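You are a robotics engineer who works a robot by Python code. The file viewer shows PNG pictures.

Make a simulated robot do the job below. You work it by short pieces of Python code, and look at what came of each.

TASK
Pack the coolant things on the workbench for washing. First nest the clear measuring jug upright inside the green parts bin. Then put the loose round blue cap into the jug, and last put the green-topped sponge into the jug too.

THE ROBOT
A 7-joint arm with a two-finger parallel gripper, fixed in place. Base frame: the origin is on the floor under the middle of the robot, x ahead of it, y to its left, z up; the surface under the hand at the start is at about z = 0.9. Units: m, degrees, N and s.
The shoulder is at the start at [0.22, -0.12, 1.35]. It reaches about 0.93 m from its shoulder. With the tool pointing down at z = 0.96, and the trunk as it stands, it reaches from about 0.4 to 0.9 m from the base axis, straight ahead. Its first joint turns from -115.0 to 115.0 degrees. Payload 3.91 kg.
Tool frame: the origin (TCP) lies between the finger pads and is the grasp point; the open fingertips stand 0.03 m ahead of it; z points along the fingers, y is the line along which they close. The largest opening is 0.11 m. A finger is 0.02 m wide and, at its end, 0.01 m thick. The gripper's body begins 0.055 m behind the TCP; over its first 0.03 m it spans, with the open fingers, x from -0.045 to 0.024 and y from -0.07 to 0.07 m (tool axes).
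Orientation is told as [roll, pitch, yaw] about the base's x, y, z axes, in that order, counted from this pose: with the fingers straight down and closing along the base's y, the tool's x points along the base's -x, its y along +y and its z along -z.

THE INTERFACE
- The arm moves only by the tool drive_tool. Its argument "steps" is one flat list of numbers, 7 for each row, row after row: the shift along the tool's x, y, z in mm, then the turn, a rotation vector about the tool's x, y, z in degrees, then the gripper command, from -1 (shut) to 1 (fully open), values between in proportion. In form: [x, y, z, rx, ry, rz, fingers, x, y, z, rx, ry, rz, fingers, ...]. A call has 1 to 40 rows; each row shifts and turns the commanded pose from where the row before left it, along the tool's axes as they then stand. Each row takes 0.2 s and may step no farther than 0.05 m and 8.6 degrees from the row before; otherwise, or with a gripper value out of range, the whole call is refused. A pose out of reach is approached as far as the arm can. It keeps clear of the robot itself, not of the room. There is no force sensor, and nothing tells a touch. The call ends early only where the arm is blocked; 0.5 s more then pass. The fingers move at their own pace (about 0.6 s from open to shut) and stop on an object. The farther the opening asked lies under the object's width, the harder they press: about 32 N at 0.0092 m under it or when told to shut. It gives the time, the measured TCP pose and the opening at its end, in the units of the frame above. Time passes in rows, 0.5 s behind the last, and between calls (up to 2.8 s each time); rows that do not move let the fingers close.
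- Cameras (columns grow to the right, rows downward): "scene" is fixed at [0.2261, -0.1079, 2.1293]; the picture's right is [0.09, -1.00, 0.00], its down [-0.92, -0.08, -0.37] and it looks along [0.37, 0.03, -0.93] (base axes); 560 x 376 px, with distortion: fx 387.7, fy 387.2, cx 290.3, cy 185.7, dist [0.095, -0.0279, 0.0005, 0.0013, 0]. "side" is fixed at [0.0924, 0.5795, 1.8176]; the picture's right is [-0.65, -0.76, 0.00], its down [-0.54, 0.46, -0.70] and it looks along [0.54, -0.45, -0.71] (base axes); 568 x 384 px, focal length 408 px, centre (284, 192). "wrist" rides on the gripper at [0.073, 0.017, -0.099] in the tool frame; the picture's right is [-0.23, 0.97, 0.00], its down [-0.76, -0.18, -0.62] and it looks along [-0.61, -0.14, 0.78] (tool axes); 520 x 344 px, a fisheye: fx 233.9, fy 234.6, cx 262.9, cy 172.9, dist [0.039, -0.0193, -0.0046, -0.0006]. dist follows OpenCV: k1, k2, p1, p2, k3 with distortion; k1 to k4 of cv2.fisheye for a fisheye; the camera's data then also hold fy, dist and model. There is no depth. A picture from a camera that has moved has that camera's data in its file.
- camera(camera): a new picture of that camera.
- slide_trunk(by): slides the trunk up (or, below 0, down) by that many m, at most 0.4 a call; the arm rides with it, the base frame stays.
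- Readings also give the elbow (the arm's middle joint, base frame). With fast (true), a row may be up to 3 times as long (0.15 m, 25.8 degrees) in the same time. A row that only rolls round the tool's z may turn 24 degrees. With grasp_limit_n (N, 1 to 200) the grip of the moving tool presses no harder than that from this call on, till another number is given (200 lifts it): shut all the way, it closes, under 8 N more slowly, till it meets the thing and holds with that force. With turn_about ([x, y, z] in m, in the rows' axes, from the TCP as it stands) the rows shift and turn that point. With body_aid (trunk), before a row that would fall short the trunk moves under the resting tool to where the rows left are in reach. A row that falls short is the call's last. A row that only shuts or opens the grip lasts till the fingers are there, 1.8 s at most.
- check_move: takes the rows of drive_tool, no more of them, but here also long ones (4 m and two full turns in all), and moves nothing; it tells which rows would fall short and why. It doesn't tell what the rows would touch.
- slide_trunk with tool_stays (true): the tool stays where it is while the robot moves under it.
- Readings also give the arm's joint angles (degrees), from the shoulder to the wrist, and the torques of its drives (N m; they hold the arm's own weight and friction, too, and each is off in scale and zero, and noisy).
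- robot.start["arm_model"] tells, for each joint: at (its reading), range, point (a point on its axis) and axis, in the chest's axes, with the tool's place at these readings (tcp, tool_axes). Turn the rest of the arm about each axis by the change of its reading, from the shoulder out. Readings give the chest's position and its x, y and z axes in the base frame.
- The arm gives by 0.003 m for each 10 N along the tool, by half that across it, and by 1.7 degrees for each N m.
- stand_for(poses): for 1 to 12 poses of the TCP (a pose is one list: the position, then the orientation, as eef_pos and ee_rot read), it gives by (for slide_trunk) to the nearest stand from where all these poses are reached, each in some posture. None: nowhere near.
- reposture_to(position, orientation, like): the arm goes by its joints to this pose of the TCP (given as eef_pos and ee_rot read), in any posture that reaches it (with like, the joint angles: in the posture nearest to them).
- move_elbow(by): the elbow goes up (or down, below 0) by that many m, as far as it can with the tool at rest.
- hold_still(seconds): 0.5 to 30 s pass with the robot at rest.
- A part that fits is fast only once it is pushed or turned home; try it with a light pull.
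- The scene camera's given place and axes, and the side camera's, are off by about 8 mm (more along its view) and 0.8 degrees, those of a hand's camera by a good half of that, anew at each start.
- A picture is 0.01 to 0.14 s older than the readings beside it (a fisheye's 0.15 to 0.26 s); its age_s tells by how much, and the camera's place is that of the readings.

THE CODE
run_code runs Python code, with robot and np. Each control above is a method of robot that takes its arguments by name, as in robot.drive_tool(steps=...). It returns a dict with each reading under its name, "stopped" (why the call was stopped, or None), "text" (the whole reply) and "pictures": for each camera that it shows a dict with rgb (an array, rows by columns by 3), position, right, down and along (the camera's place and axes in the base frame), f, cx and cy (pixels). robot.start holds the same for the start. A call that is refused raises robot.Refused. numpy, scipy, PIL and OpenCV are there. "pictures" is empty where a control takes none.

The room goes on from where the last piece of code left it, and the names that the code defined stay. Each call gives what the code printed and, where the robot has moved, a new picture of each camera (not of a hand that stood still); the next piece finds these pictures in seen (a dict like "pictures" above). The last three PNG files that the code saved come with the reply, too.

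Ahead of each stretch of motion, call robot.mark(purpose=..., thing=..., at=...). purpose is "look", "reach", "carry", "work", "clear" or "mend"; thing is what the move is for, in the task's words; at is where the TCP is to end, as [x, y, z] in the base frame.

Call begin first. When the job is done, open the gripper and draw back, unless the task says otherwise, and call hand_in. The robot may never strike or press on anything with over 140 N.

Request:
begin()

```text
The code runs in /workdir/runs/start0.
t: 0.0
eef_pos: [0.6163, -0.2569, 1.3635]
ee_rot: [0.0, 0.0, 0.0]
grip_width: 0.1101
joint angles: [28.9, 11.3, 11.4, 110.9, -2.6, 58.0, -16.4]
joint torques: [0.61, -18.04, -0.52, -4.76, -0.09, 0.03, 0.1]
elbow: [0.3216, -0.1706, 1.7131]
trunk travel left (down, up): [-0.925, 0.065]
chest position: [0.2205, -0.0014, 1.3496]
chest axes: [[1.0, 0.0, -0.0008], [0.0, 1.0, 0.0007], [0.0008, -0.0007, 1.0]]
at 0 s; pictures: scene, wrist, side
```

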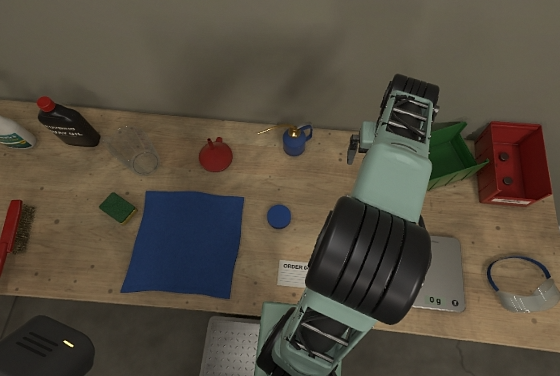

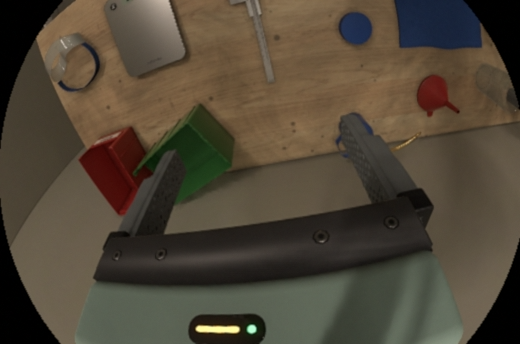

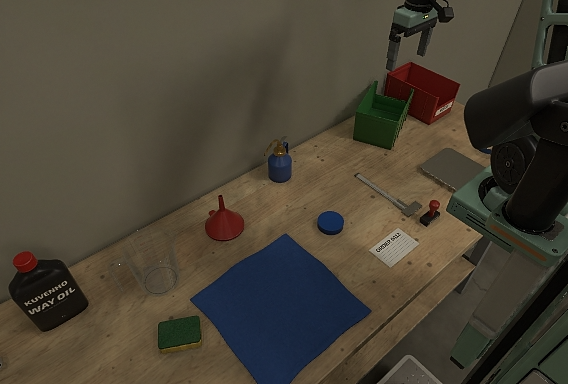

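```python
import numpy as np, cv2
from PIL import Image
S=robot.start
print(S.keys())
for k,v in S.items():
    if k not in('pictures',): print(k, v)
for n,p in S['pictures'].items():
    print(n,{k:(v if k!='rgb' else v.shape) for k,v in p.items()})
def crop(p,box,sc,name):
    im=Image.fromarray(p['rgb'] if isinstance(p,dict) else p).crop(box)
    im=im.resize((im.width*sc,im.height*sc),Image.BICUBIC); im.save(name)
P0=S['pictures']
crop(P0['scene'],(0,80,300,310),4,'a.png')
crop(P0['side'],(80,170,300,384),5,'b.png')
crop(P0['side'],(330,40,480,170),7,'c.png')
```

```text
dict_keys(['stopped', 'text', 't', 'eef_pos', 'ee_rot', 'grip_width', 'joint angles', 'joint torques', 'elbow', 'trunk travel left (down, up)', 'chest position', 'chest axes', 'pictures', 'arm_model'])
stopped None
text t: 0.0
eef_pos: [0.6163, -0.2569, 1.3635]
ee_rot: [0.0, 0.0, 0.0]
grip_width: 0.1101
joint angles: [28.9, 11.3, 11.4, 110.9, -2.6, 58.0, -16.4]
joint torques: [0.61, -18.04, -0.52, -4.76, -0.09, 0.03, 0.1]
elbow: [0.3216, -0.1706, 1.7131]
trunk travel left (down, up): [-0.925, 0.065]
chest position: [0.2205, -0.0014, 1.3496]
chest axes: [[1.0, 0.0, -0.0008], [0.0, 1.0, 0.0007], [0.0008, -0.0007, 1.0]]
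t 0.0
eef_pos [0.6163, -0.2569, 1.3635]
ee_rot [0.0, 0.0, 0.0]
grip_width 0.1101
joint angles [28.9, 11.3, 11.4, 110.9, -2.6, 58.0, -16.4]
joint torques [0.61, -18.04, -0.52, -4.76, -0.09, 0.03, 0.1]
elbow [0.3216, -0.1706, 1.7131]
trunk travel left (down, up) [-0.925, 0.065]
chest position [0.2205, -0.0014, 1.3496]
chest axes [[1.0, 0.0, -0.0008], [0.0, 1.0, 0.0007], [0.0008, -0.0007, 1.0]]
arm_model {'at': [28.91, 11.31, 11.39, 110.89, -2.6, 58.05, -16.36], 'range': [[-112.0, 112.0], [-18.0, 155.0], [-147.0, 147.0], [2.0, 147.0], [-164.0, 164.0], [-115.0, 115.0], [-172.0, 172.0]], 'point': [[-0.001, -0.1192, -0.0995], [-0.0011, -0.1191, 0.0005], [0.0184, -0.1299, 0.1128], [0.0997, -0.1661, 0.3675], [0.2067, -0.1993, 0.3425], [0.3941, -0.2543, 0.2209], [0.3942, -0.2544, 0.1509]], 'axis': [[0.0008, -0.0007, -1.0], [0.4834, 0.8754, -0.0002], [0.1708, -0.0941, 0.9808], [0.3043, 0.9518, 0.0383], [0.8146, -0.2392, -0.5284], [0.2815, 0.9595, -0.0002], [0.0008, -0.0005, -1.0]], 'slides': [False, False, False, False, False, False, False], 'tcp': [0.3943, -0.2544, 0.0159], 'tool_axes': [[-1.0, -0.0001, -0.0008], [-0.0001, 1.0, -0.0005], [0.0008, -0.0005, -1.0]]}
scene {'position': array([ 0.2261, -0.1079,  2.1293]), 'right': array([ 0.0893, -0.996 ,  0.    ]), 'down': array([-0.9248, -0.0829, -0.3714]), 'along': array([ 0.3699,  0.0332, -0.9285]), 'f': 387.7, 'cx': 290.3, 'cy': 185.7, 'fy': 387.2, 'dist': array([ 0.095 , -0.0279,  0.0005,  0.0013,  0.    ]), 'model': 'radial', 'age_s': 0.08, 'rgb': (376, 560, 3)}
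wrist {'position': array([ 0.5434, -0.2406,  1.4626]), 'right': array([0.2277, 0.9738, 0.0027]), 'down': array([ 0.7615, -0.1799,  0.6226]), 'along': array([ 0.6068, -0.1397, -0.7825]), 'f': 233.9, 'cx': 262.9, 'cy': 172.9, 'fy': 234.6, 'dist': array([ 0.039 , -0.0193, -0.0046, -0.0006]), 'model': 'fisheye', 'age_s': 0.19, 'rgb': (344, 520, 3)}
side {'position': array([0.0924, 0.5795, 1.8176]), 'right': array([-0.6467, -0.7628,  0.    ]), 'down': array([-0.5431,  0.4604, -0.7022]), 'along': array([ 0.5356, -0.4541, -0.712 ]), 'f': 408.0, 'cx': 284.0, 'cy': 192.0, 'age_s': 0.079, 'rgb': (384, 568, 3)}
at 0 s; pictures: a.png, b.png, c.png
```

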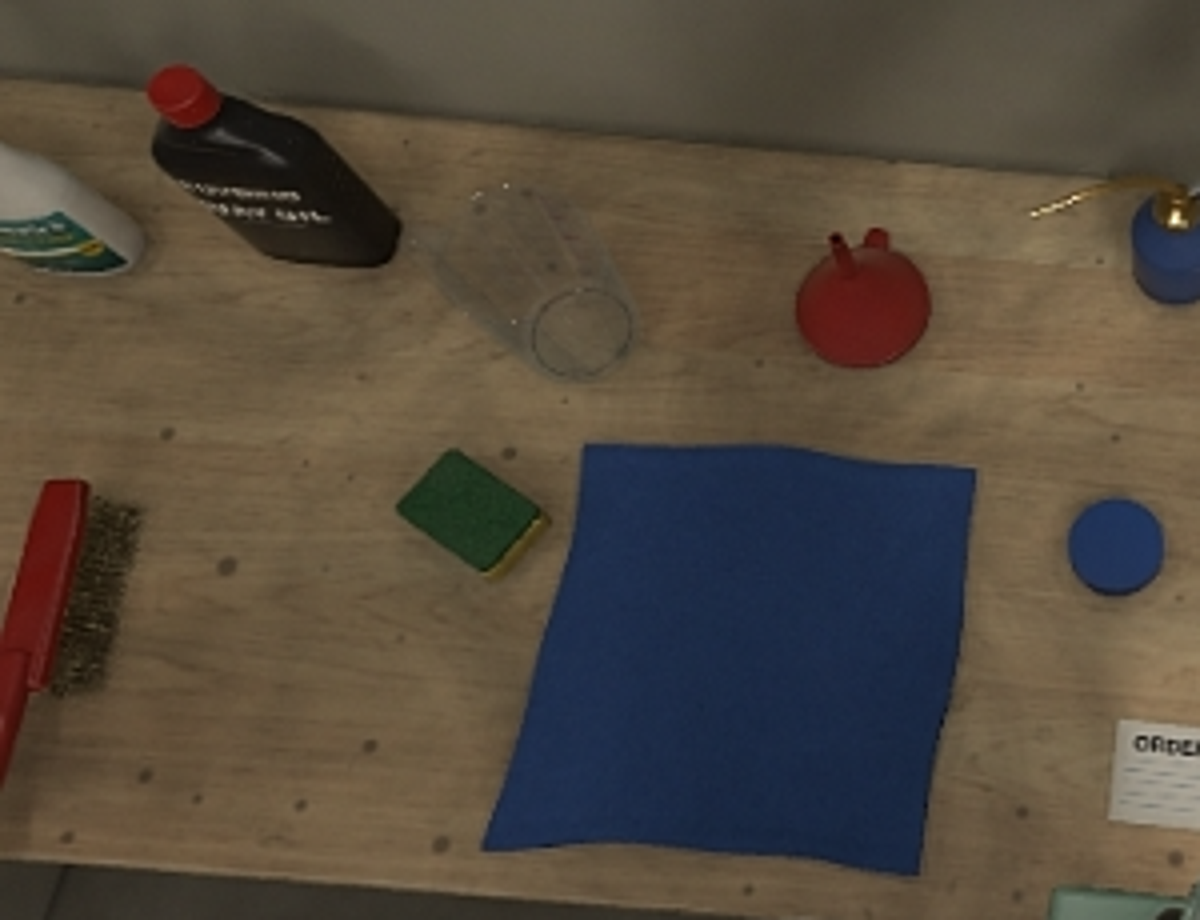

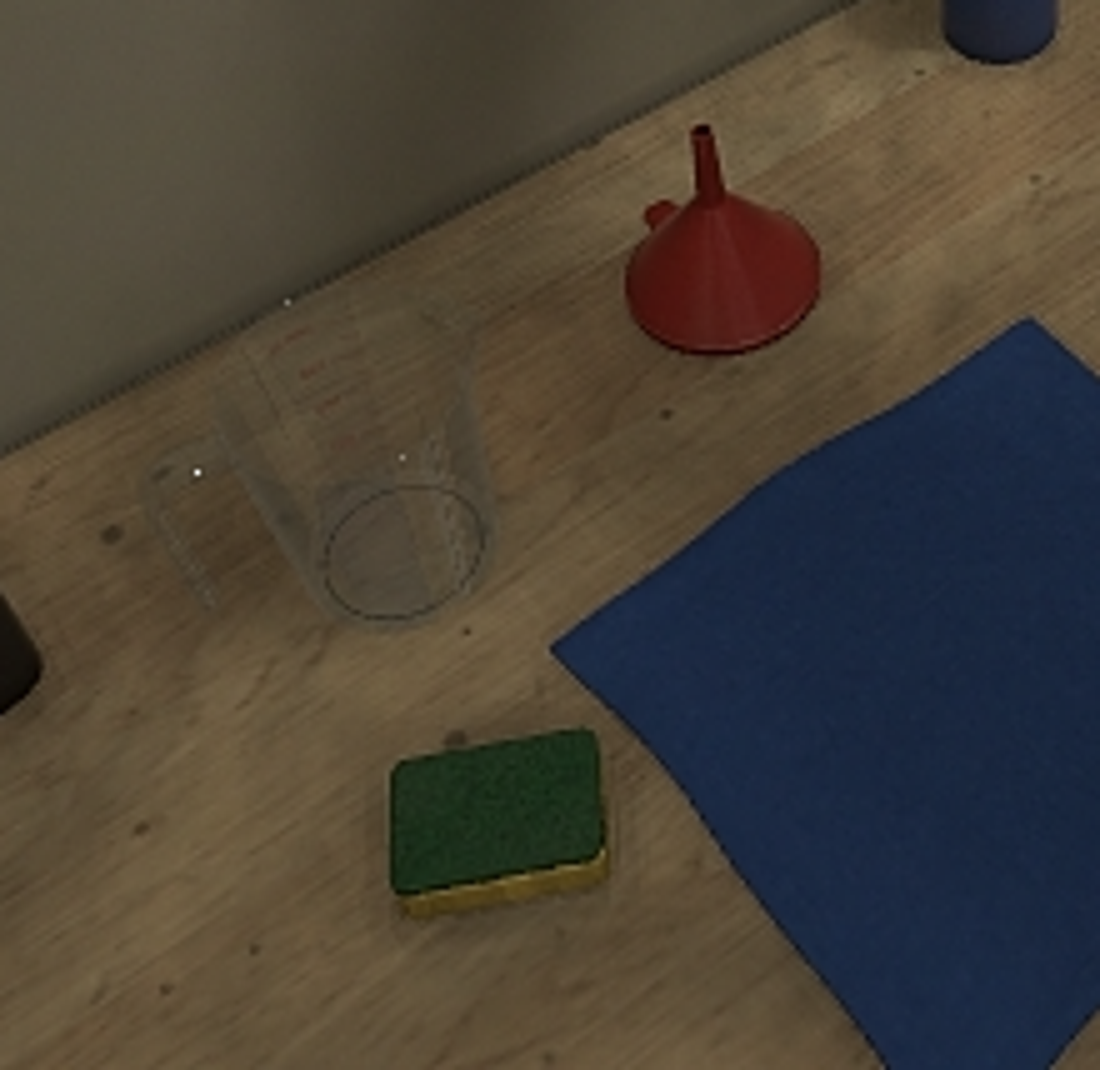

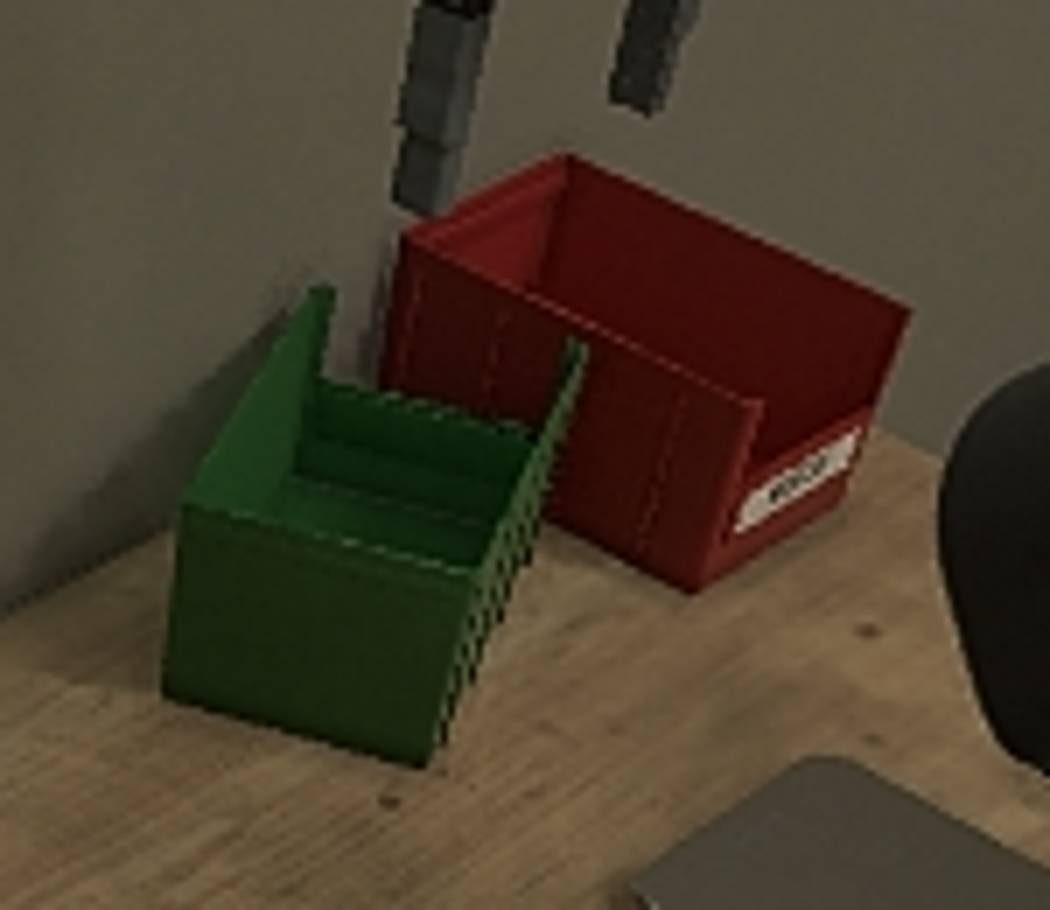

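```python
def ray(p,u,v):
    K=np.array([[p['f'],0,p['cx']],[0,p.get('fy',p['f']),p['cy']],[0,0,1.]])
    pt=np.array([[[u,v]]],float)
    m=p.get('model')
    if m=='fisheye': x,y=cv2.fisheye.undistortPoints(pt,K,np.array(p['dist'],float))[0,0]
    elif m=='radial': x,y=cv2.undistortPoints(pt,K,np.array(p['dist'],float))[0,0]
    else: x,y=(u-p['cx'])/p['f'],(v-p['cy'])/p['f']
    d=x*np.array(p['right'])+y*np.array(p['down'])+np.array(p['along'])
    return np.array(p['position']),d/np.linalg.norm(d)
def proj(p,X):
    X=np.atleast_2d(np.array(X,float))-p['position']
    c=np.stack([X@p['right'],X@p['down'],X@p['along']],1)
    K=np.array([[p['f'],0,p['cx']],[0,p.get('fy',p['f']),p['cy']],[0,0,1.]])
    m=p.get('model')
    if m=='fisheye':
        r=np.hypot(c[:,0],c[:,1]); th=np.arctan2(r,c[:,2]); k=p['dist']
        td=th*(1+k[0]*th**2+k[1]*th**4+k[2]*th**6+k[3]*th**8)
        s=td/np.maximum(r,1e-9)
        return np.stack([K[0,0]*c[:,0]*s+K[0,2],K[1,1]*c[:,1]*s+K[1,2]],1)
    d=np.array(p['dist'],float) if m=='radial' else np.zeros(5)
    return cv2.projectPoints(c.reshape(-1,1,3),np.zeros(3),np.zeros(3),K,d)[0][:,0]
def onz(p,u,v,z):
    o,d=ray(p,u,v); return o+d*(z-o[2])/d[2]
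def tri(*obs):
    A=np.zeros((3,3));b=np.zeros(3);R=[]
    for p,u,v in obs:
        o,d=ray(p,u,v);M=np.eye(3)-np.outer(d,d);A+=M;b+=M@o;R.append((o,M))
    X=np.linalg.solve(A,b)
    return X,[round(float(np.linalg.norm(M@(X-o))),4) for o,M in R]
def avg(cam,n=12):
    ps=[robot.camera(camera=cam)['pictures'][cam] for i in range(n)]
    p=dict(ps[-1]); p['rgb']=np.mean([q['rgb'].astype(float) for q in ps],0); return p
def show(p,box,sc,name,gain=None,pts=None,lo=None):
    a=np.array(p['rgb'] if isinstance(p,dict) else p,float)[box[1]:box[3],box[0]:box[2]]
    if gain is None:
        l,h=np.percentile(a,[0.5,99.7]); a=(a-l)/(h-l)*255
    else: a=(a-(lo or 0))*gain
    a=cv2.resize(np.clip(a,0,255).astype(np.uint8),None,fx=sc,fy=sc,interpolation=cv2.INTER_CUBIC)
    if pts is not None:
        for q in pts:
            for u,v in q:
                cv2.circle(a,(int(round((u-box[0]+.5)*sc-.5)),int(round((v-box[1]+.5)*sc-.5))),1,(0,255,255),-1)
    Image.fromarray(a).save(name)
sc0=avg('scene');sd0=avg('side');wr0=avg('wrist')
print(np.abs(sc0['rgb']-P0['scene']['rgb']).mean())
show(sc0,(90,110,180,190),12,'a.png')
show(sd0,(100,215,190,305),12,'b.png')
show(wr0,(0,0,520,240),3,'c.png')
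```

```text
0.6441906239446132
at 0 s; pictures: a.png, b.png, c.png
```

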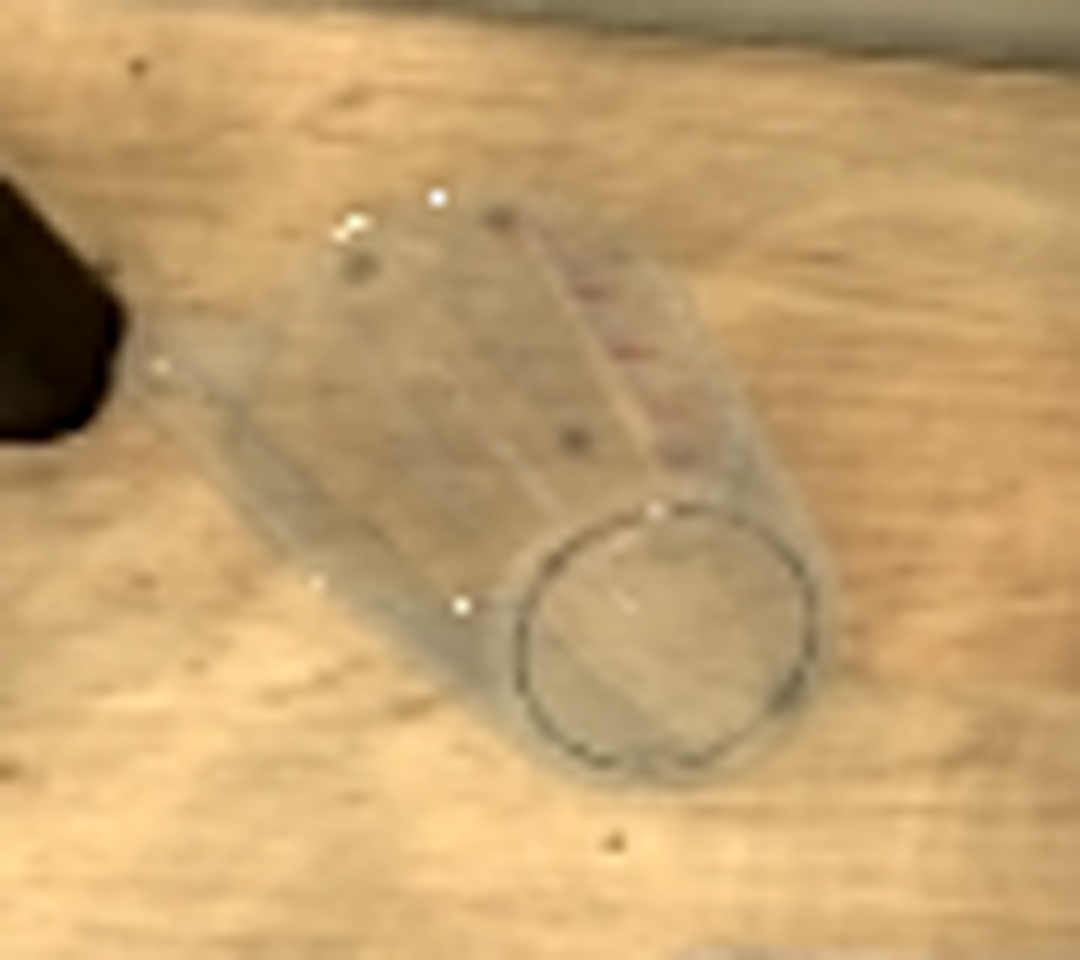

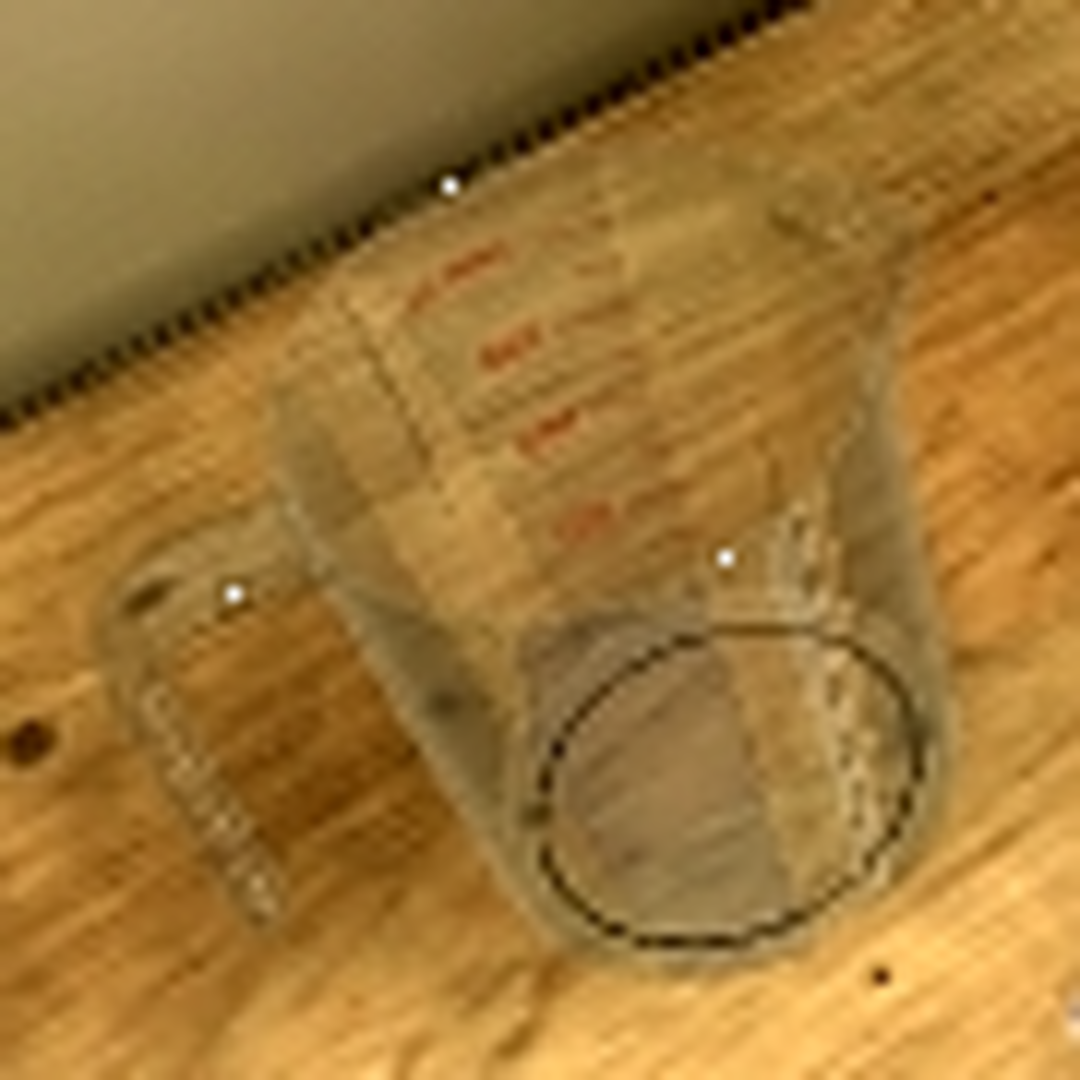

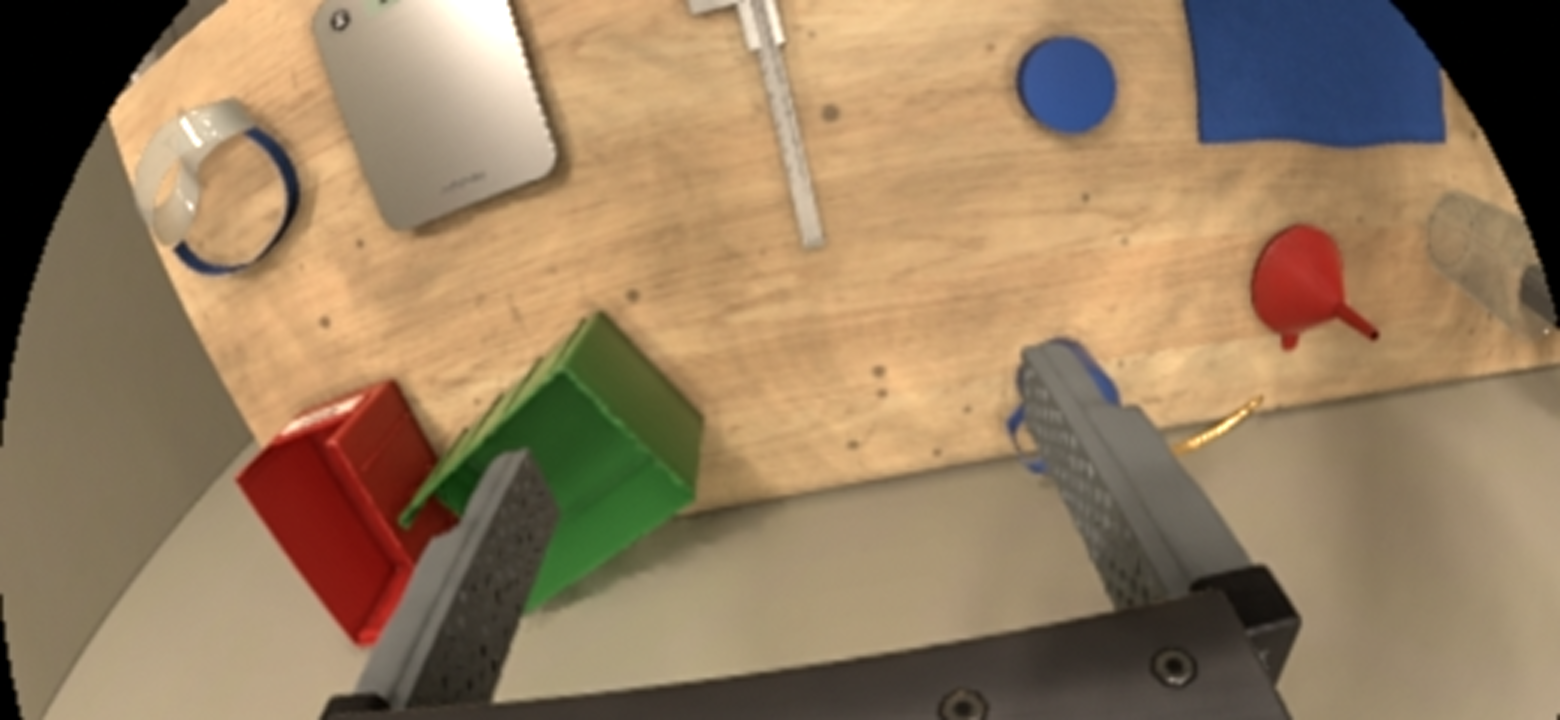

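```python
show(sc0,(80,100,330,310),6,'a.png')
show(sd0,(140,130,440,384),5,'b.png')
show(sc0,(400,100,560,230),9,'c.png')
```

```text
at 0 s; pictures: a.png, b.png, c.png
```

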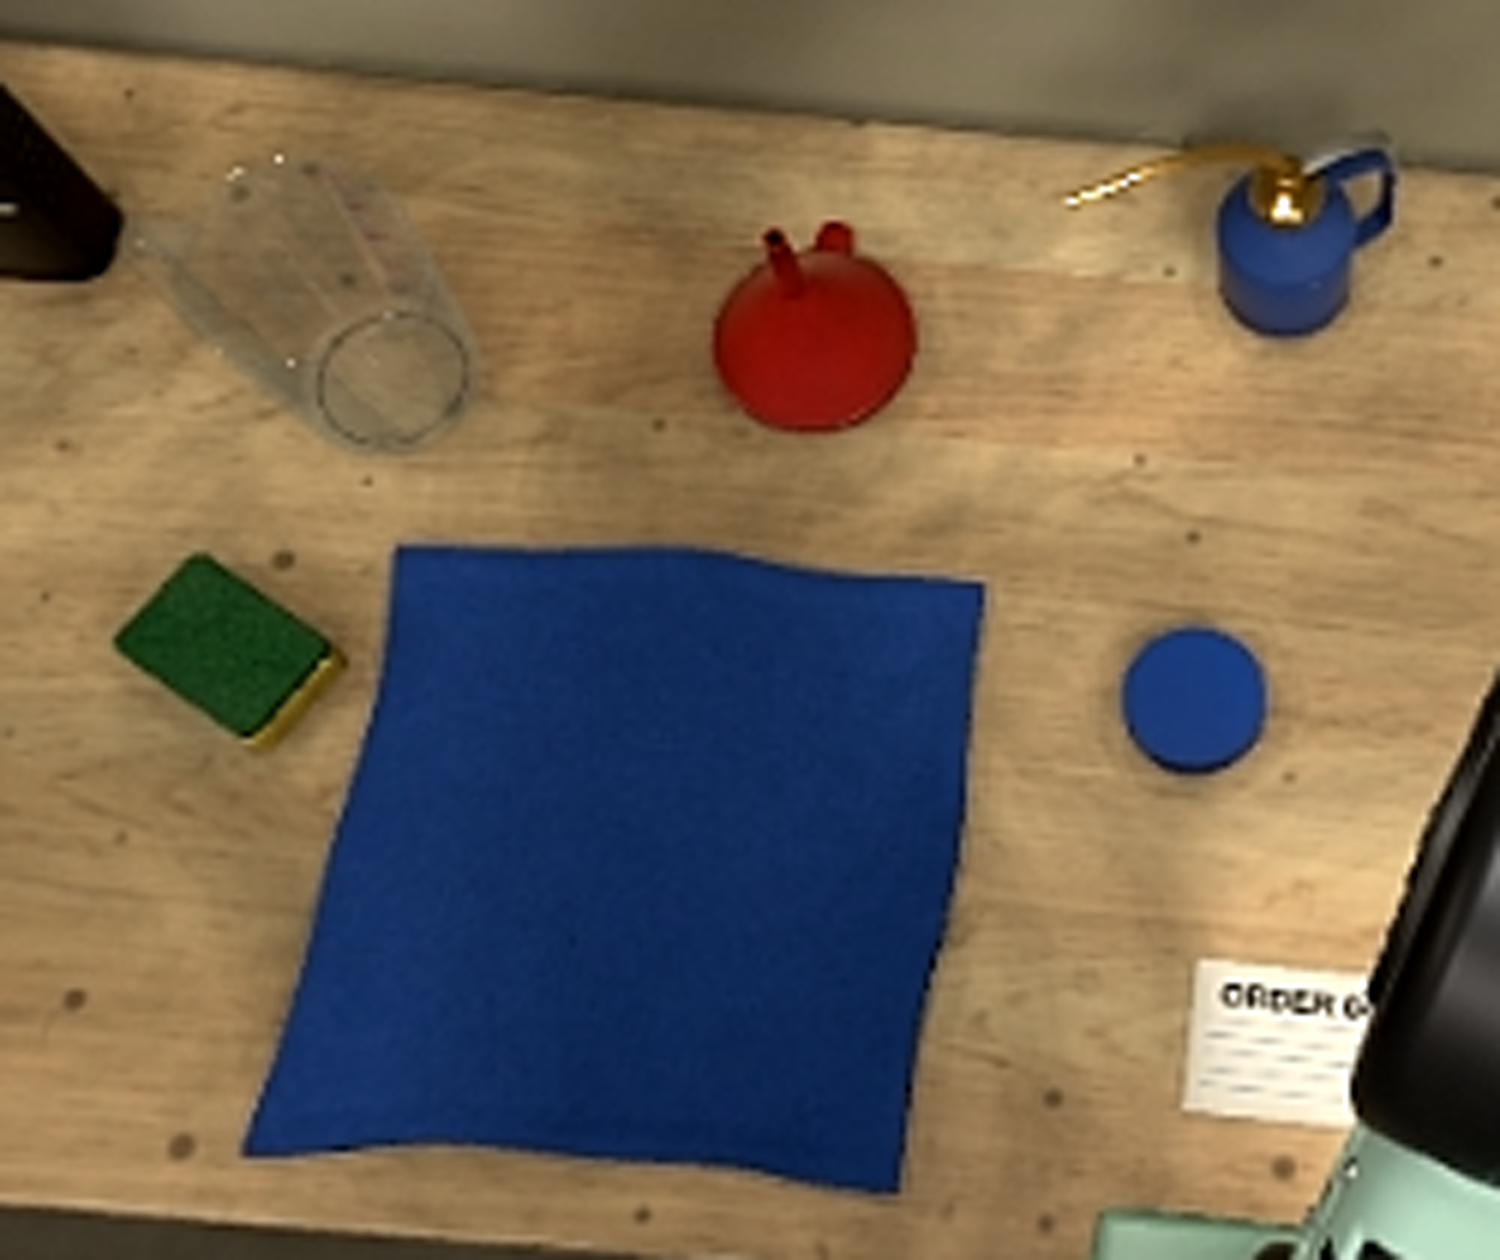

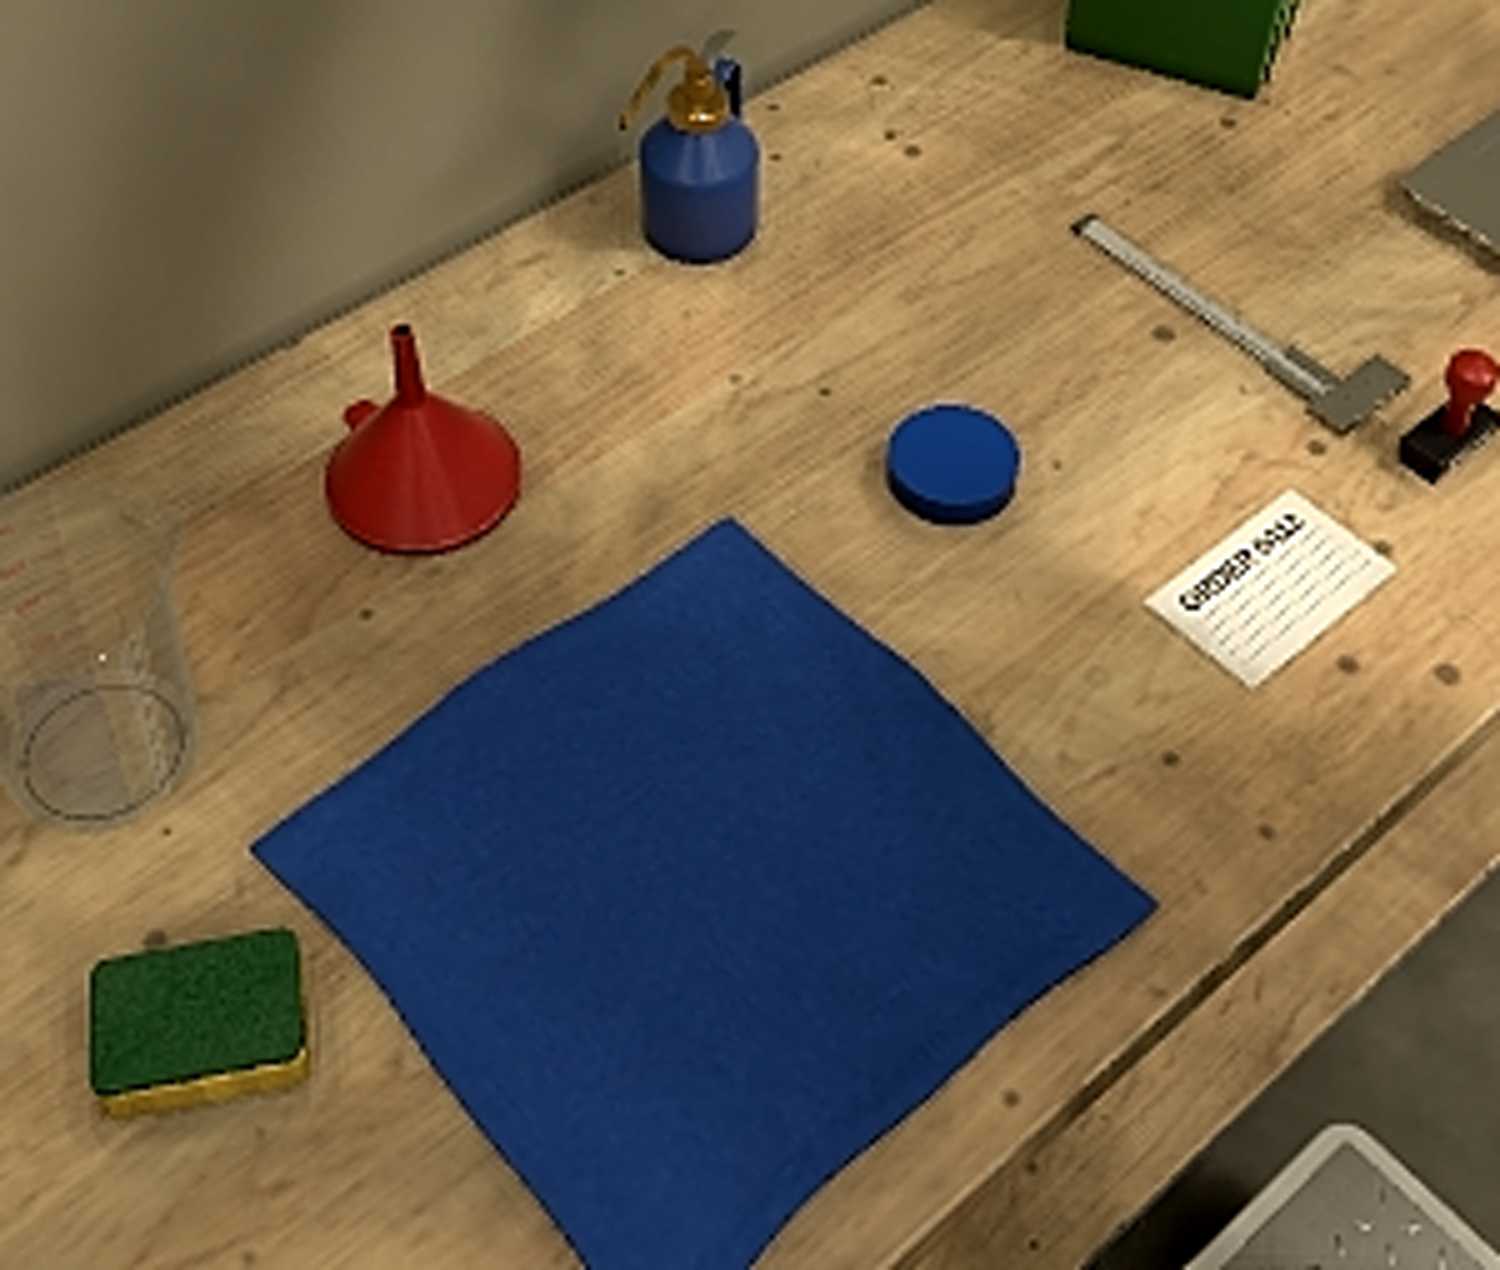

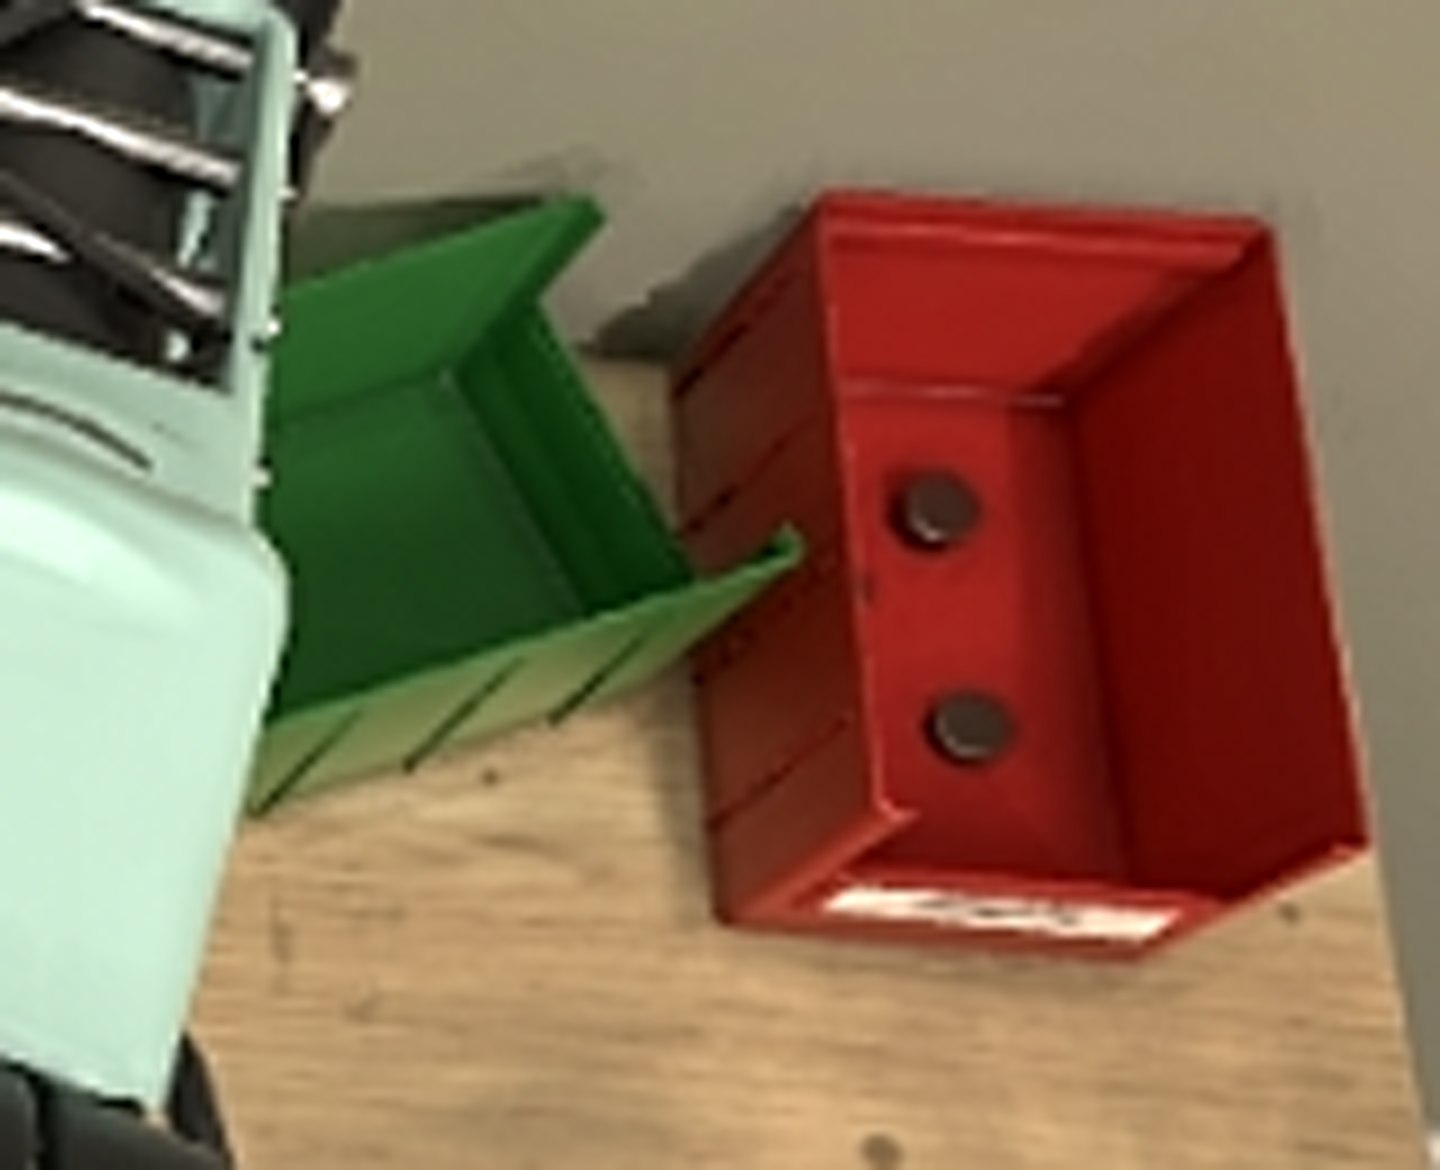

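```python
from scipy.optimize import least_squares
from scipy.spatial.transform import Rotation as Rot
def cp(box,sc): return lambda x,y:(box[0]+(x+.5)/sc-.5,box[1]+(y+.5)/sc-.5)
A=lambda x,y:('sc',)+cp((80,100),6)(x,y)
B=lambda x,y:('sd',)+cp((140,130),5)(x,y)
W=lambda x,y:('w0',)+cp((0,0),3)(x,y)
C=lambda x,y:('sc',)+cp((400,100),9)(x,y)
D=lambda x,y:('sd',)+cp((330,40),7)(x,y)
pts={ # name:(on table?, obs)
'cl1':(0,[A(397,547),B(251,849),W(1444,139)]),
'cl2':(0,[A(985,584),B(729,517),W(1201,141)]),
'cl3':(0,[A(899,1192),B(1159,904)]),
'k1':(1,[A(659,425),B(367,613),W(1361,218)]),
'k2':(1,[A(1193,537),B(825,391),W(1086,197)]),
'k3':(1,[A(1140,459),B(735,379),W(1124,241)]),
'k4':(1,[A(368,481),B(167,831)]),
'k5':(1,[A(1053,1098),B(1171,759)]),
'k6':(1,[A(1046,1222),B(1267,831)]),
'k7':(1,[A(642,1215),B(1011,1098)]),
'k8':(1,[A(1289,777),B(1057,465),W(990,47)]),
'k9':(1,[A(1170,271),B(620,272)]),
'k10':(1,[A(1436,261),B(775,157),W(968,409)]),
'k11':(1,[B(1163,333),W(830,113)]),
'k12':(1,[B(1228,122),W(632,295)]),
'k13':(1,[B(912,151),W(879,371)]),
'k14':(1,[B(890,134),W(882,393)]),
'k15':(1,[B(879,80),W(853,444)]),
'k16':(1,[B(773,106),W(937,452)]),
'k17':(1,[C(490,776),W(477,401)]),
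'card1':(1,[A(1199,960),B(1144,603)]),
'card2':(1,[A(1184,1109),B(1253,688)]),
'funnel':(0,[A(774,238),B(401,329),W(1375,335)]),
'cap':(0,[A(1195,696),B(953,455),W(1068,84)]),
'bin_nb_top':(0,[D(474,573),W(563,367)]),
'bin_fb_top':(0,[D(184,502),W(695,496)]),
'bin_nf_top':(0,[D(580,343),W(403,521),C(797,548)]),
'bin_ff_top':(0,[D(322,288),C(590,200)]),
'bin_nb_bot':(1,[D(428,768),W(598,312),C(252,812)]),
'bin_fb_bot':(1,[D(163,695),W(703,417)]),
'red1':(0,[D(568,153),C(1272,222)]),
'red2':(0,[D(402,234),C(822,190)]),
'red3':(0,[D(912,311),C(1368,850),W(238,481)]),
'red4':(1,[D(695,596),C(722,922),W(392,380)]),
}
cams={'sc':sc0,'sd':sd0,'w0':wr0}
def adj(p,d):
    # d: shift and turn in camera's own axes
    q=dict(p);M=np.stack([p['right'],p['down'],p['along']],1)
    q['position']=p['position']+M@d[:3];M2=M@Rot.from_rotvec(d[3:]).as_matrix()
    q['right'],q['down'],q['along']=M2.T;return q
def kind(n): return {'sc':0,'sd':1}.get(n,2)
sig=np.array([[.005,.005,.008]+[.008]*3]*2+[[.003,.003,.004]+[.005]*3])
def ba(pts,known={},verbose=True):
    names=list(pts)
    X0=np.array([tri(*[(cams[c],u,v) for c,u,v in pts[n][1]])[0] for n in names])
    def res(x):
        d=x[:18].reshape(3,6);zt=x[18];X=x[19:].reshape(-1,3)
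        cc={n:adj(p,d[kind(n)]) for n,p in cams.items()}
        r=list((d/sig).ravel())+[(zt-.9)/.01]
        for n,Xi in zip(names,X):
            for c,u,v in pts[n][1]: r+=list((proj(cc[c],Xi)[0]-(u,v))/.4)
            if pts[n][0]: r.append((Xi[2]-zt)/.0007)
        for n,(Xk,obs) in known.items():
            for c,u,v in obs: r+=list((proj(cc[c],Xk)[0]-(u,v))/.7)
        return np.array(r)
    s=least_squares(res,np.r_[np.zeros(18),.9,X0.ravel()],loss='soft_l1',f_scale=2,x_scale=.01)
    d=s.x[:18].reshape(3,6);X=dict(zip(names,s.x[19:].reshape(-1,3)))
    cc={n:adj(p,d[kind(n)]) for n,p in cams.items()}
    if verbose:
        print('d',np.round(d,4),'zt',s.x[18])
        for n in names: print(n,np.round(X[n],4),[np.round(proj(cc[c],X[n])[0]-(u,v),1).tolist() for c,u,v in pts[n][1]])
    return d,s.x[18],X,cc
dcal,ZT,X,cc=ba(pts)
tcp=np.array(S['eef_pos'])
q=[tcp+[sx*.01,sy*y,-.03] for sx in(-1,1) for sy in(-1,1) for y in(.055,.065)]
show(sd0,(375,0,455,80),12,'a.png',pts=[proj(cc['sd'],q)])
show(wr0,(120,90,420,240),5,'b.png',pts=[proj(cc['w0'],q)])
```

```text
d [[-0.     -0.0029  0.0153  0.0003  0.0003 -0.0028]
 [-0.0006  0.0018 -0.0039  0.0106  0.0003 -0.0007]
 [-0.0011  0.0005 -0.0036 -0.0016 -0.0014 -0.0003]] zt 0.8928026532094748
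cl1 [0.6581 0.4137 0.8958] [[0.2, 0.2], [-0.0, 0.1], [0.2, 0.1]]
cl2 [0.6661 0.0877 0.8965] [[-0.1, -0.0], [0.1, 0.0], [0.0, 0.1]]
cl3 [0.34   0.0852 0.8959] [[0.0, 0.1], [-0.1, -0.0]]
k1 [0.7468 0.2865 0.893 ] [[-0.0, -0.1], [-0.1, 0.1], [-0.3, -0.1]]
k2 [ 0.707  -0.0246  0.8929] [[-0.0, -0.2], [-0.1, 0.0], [-0.2, -0.2]]
k3 [0.7514 0.0103 0.8926] [[0.0, -0.1], [0.0, -0.2], [0.1, -0.1]]
k4 [0.697  0.4406 0.8928] [[0.0, 0.1], [-0.1, -0.0]]
k5 [0.3926 0.0145 0.8928] [[0.0, 0.1], [-0.0, -0.0]]
k6 [0.3324 0.01   0.8928] [[0.1, 0.1], [-0.1, -0.0]]
k7 [0.3193 0.2114 0.8928] [[0.0, -0.0], [0.0, 0.0]]
k8 [ 0.573  -0.0908  0.8926] [[-0.0, -0.2], [-0.0, -0.2], [-0.0, -0.3]]
k9 [0.873  0.0061 0.8928] [[0.0, -0.0], [-0.0, 0.0]]
k10 [ 0.8947 -0.1493  0.8927] [[-0.2, -0.2], [0.1, -0.1], [-0.0, -0.1]]
k11 [ 0.6052 -0.2236  0.8928] [[-0.0, -0.0], [-0.0, -0.0]]
k12 [ 0.7148 -0.4207  0.8928] [[0.2, -0.0], [0.1, 0.1]]
k13 [ 0.8377 -0.2265  0.8928] [[0.0, -0.1], [0.0, -0.0]]
k14 [ 0.8608 -0.2275  0.8928] [[0.1, -0.0], [0.0, 0.0]]
k15 [ 0.9102 -0.2637  0.8928] [[0.1, 0.0], [0.1, 0.1]]
k16 [ 0.9374 -0.1843  0.8928] [[-0.0, 0.1], [-0.0, 0.0]]
k17 [ 0.7723 -0.6088  0.8928] [[0.0, 0.1], [0.1, 0.0]]
card1 [ 0.4698 -0.0524  0.8928] [[-0.1, -0.1], [0.1, 0.0]]
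card2 [ 0.3933 -0.0533  0.8929] [[0.2, 0.0], [-0.1, 0.1]]
funnel [0.807  0.2056 1.0203] [[-0.0, -0.2], [0.1, 0.1], [0.0, -0.1]]
cap [ 0.6082 -0.0368  0.9095] [[0.1, -0.1], [0.1, 0.1], [0.1, 0.0]]
bin_nb_top [ 0.7145 -0.4491  1.019 ] [[0.2, 0.1], [0.1, 0.1]]
bin_fb_top [ 0.8501 -0.3911  1.0157] [[-0.0, -0.0], [-0.0, -0.0]]
bin_nf_top [ 0.8129 -0.6637  1.0162] [[0.4, 0.4], [-0.0, 0.3], [-0.1, -0.2]]
bin_ff_top [ 0.9454 -0.6059  1.0147] [[-0.1, -0.1], [0.0, 0.1]]
bin_nb_bot [ 0.7224 -0.4581  0.8926] [[-0.2, -0.6], [-0.6, 0.6], [-19.5, 6.0]]
bin_fb_bot [ 0.8482 -0.3963  0.8928] [[0.2, 0.3], [0.1, 0.2]]
red1 [ 0.9527 -0.8329  1.0169] [[-0.2, -0.1], [0.0, 0.2]]
red2 [ 0.9548 -0.6848  1.0158] [[-0.2, -0.1], [0.0, 0.2]]
red3 [ 0.7208 -0.8329  1.0142] [[-0.1, 0.1], [0.0, -0.7], [-0.3, -0.6]]
red4 [ 0.7224 -0.6879  0.8929] [[-0.2, -0.2], [0.4, 0.0], [0.4, -0.3]]
at 0 s; pictures: a.png, b.png
```

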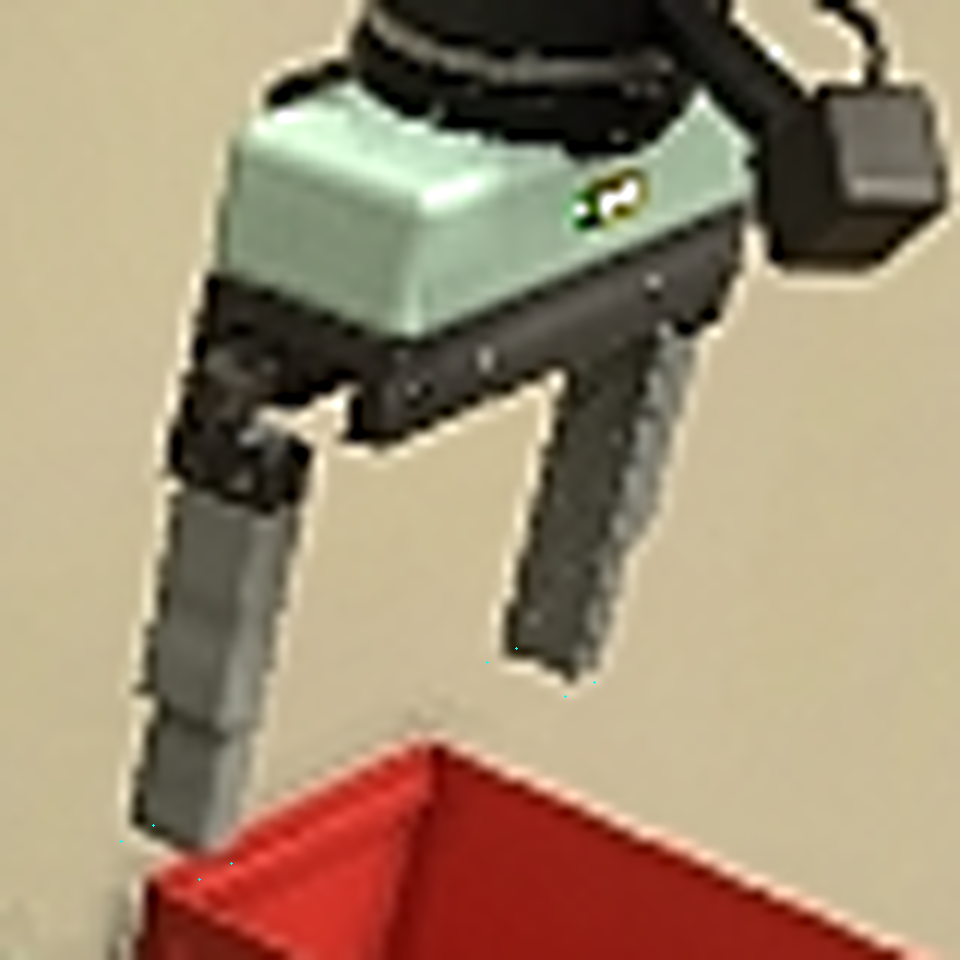

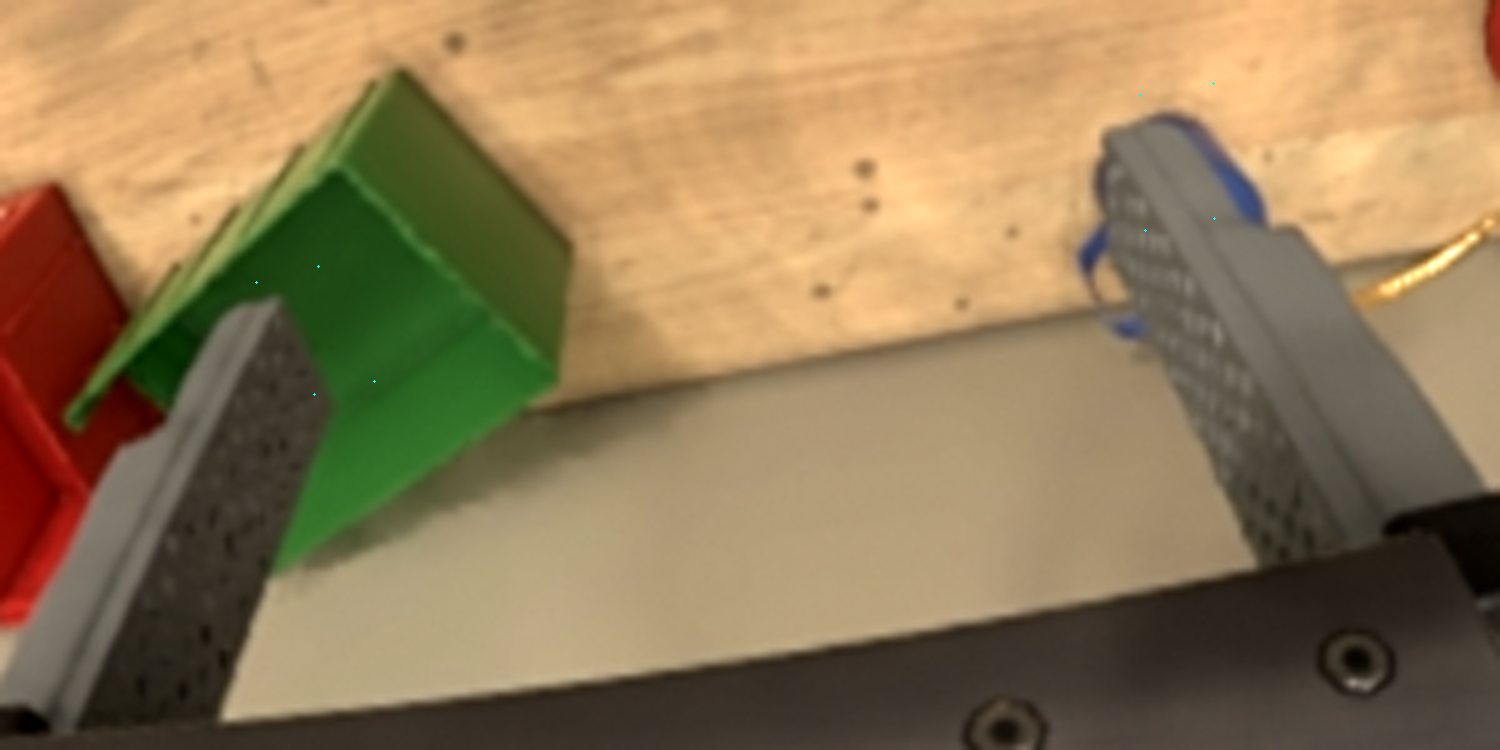

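```python
E=lambda x,y:('sd',)+cp((375,0),12)(x,y)
F=lambda x,y:('w0',)+cp((120,90),5)(x,y)
known={'a':(tcp+[-.01,.055,-.03],[F(1105,130),E(238,842)]),
'b':(tcp+[-.01,-.055,-.03],[F(279,296),E(572,683)]),
'c':(tcp+[.01,-.055,-.03],[F(333,407),E(502,655)]),
'd':(tcp+[.01,.065,-.03],[E(130,830)]),
'e':(tcp+[-.01,.065,-.03],[E(205,856)])}
pts['bin_nb_bot']=(1,[D(428,768),W(598,312)])
dcal,ZT,X,cc=ba(pts,known,False)
print(np.round(dcal,4),ZT)
for n in X:
    if n[0]!='k':print(n,np.round(X[n],4))
G=lambda x,y:cp((90,110),12)(x,y)
H=lambda x,y:cp((100,215),12)(x,y)
def fitc(P):
    P=np.array(P);s=least_squares(lambda x:np.hypot(P[:,0]-x[0],P[:,1]-x[1])-x[2],[P[:,0].mean(),P[:,1].mean(),.04]);return np.round(s.x,4),np.round(np.abs(s.fun).max(),4)
r1=[(520,660),(550,570),(620,520),(700,508),(790,555),(815,630),(785,705),(700,760),(630,770),(550,735)]
r2=[(540,830),(570,730),(660,655),(760,628),(870,655),(920,750),(880,850),(790,920),(690,943),(590,915)]
for z in(ZT,ZT+.004,ZT+.008):
    print(z,fitc([onz(cc['sc'],*G(*p),z) for p in r1]),fitc([onz(cc['sd'],*H(*p),z) for p in r2]))
# sponge
sp=[(A(200,548),B(88,962)),(A(110,641),B(92,1097)),(A(245,742),B(307,1058)),(A(336,650),B(297,924))]
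for a,b in sp: print(tri((cc['sc'],*a[1:]),(cc['sd'],*b[1:])))
print('handle',tri((cc['sc'],*G(150,365)),(cc['sd'],*H(125,590))))
```

```text
[[-0.0008 -0.002   0.0191 -0.0008 -0.0026 -0.0063]
 [ 0.0019  0.0029 -0.0033  0.0083 -0.0026 -0.0035]
 [ 0.0042 -0.0039 -0.0029 -0.0019 -0.0002 -0.0031]] 0.8928343610242624
cl1 [0.6539 0.4162 0.8953]
cl2 [0.6628 0.0913 0.8964]
cl3 [0.3379 0.0873 0.8961]
card1 [ 0.4677 -0.0492  0.8928]
card2 [ 0.3916 -0.0505  0.8929]
funnel [0.8028 0.2092 1.0195]
cap [ 0.6055 -0.0329  0.9098]
bin_nb_top [ 0.7122 -0.4416  1.0193]
bin_fb_top [ 0.847  -0.3838  1.0155]
bin_nf_top [ 0.8127 -0.6576  1.0136]
bin_ff_top [ 0.9445 -0.5993  1.0126]
bin_nb_bot [ 0.7187 -0.449   0.8928]
bin_fb_bot [ 0.8454 -0.3893  0.8929]
red1 [ 0.9528 -0.8257  1.0144]
red2 [ 0.9543 -0.6779  1.0136]
red3 [ 0.7212 -0.8264  1.0121]
red4 [ 0.7215 -0.6804  0.8928]
0.8928343610242624 (array([0.7564, 0.4444, 0.0413]), np.float64(0.0007)) (array([0.7565, 0.4446, 0.0406]), np.float64(0.0004))
0.8968343610242624 (array([0.7547, 0.4425, 0.0411]), np.float64(0.0007)) (array([0.7537, 0.4452, 0.0404]), np.float64(0.0004))
0.9008343610242624 (array([0.753 , 0.4407, 0.041 ]), np.float64(0.0007)) (array([0.7508, 0.4458, 0.0402]), np.float64(0.0004))
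(array([0.63571303, 0.51013868, 0.92027981]), [0.0005, 0.0005])
(array([0.57731871, 0.54044926, 0.92110209]), [0.0016, 0.0016])
(array([0.52949917, 0.45671907, 0.92223816]), [0.0009, 0.0009])
(array([0.58600854, 0.42427396, 0.9229218 ]), [0.002, 0.002])
handle (array([0.76484873, 0.53222737, 1.03127957]), [0.0048, 0.0048])
at 0 s; pictures: none, as the robot has not moved
```

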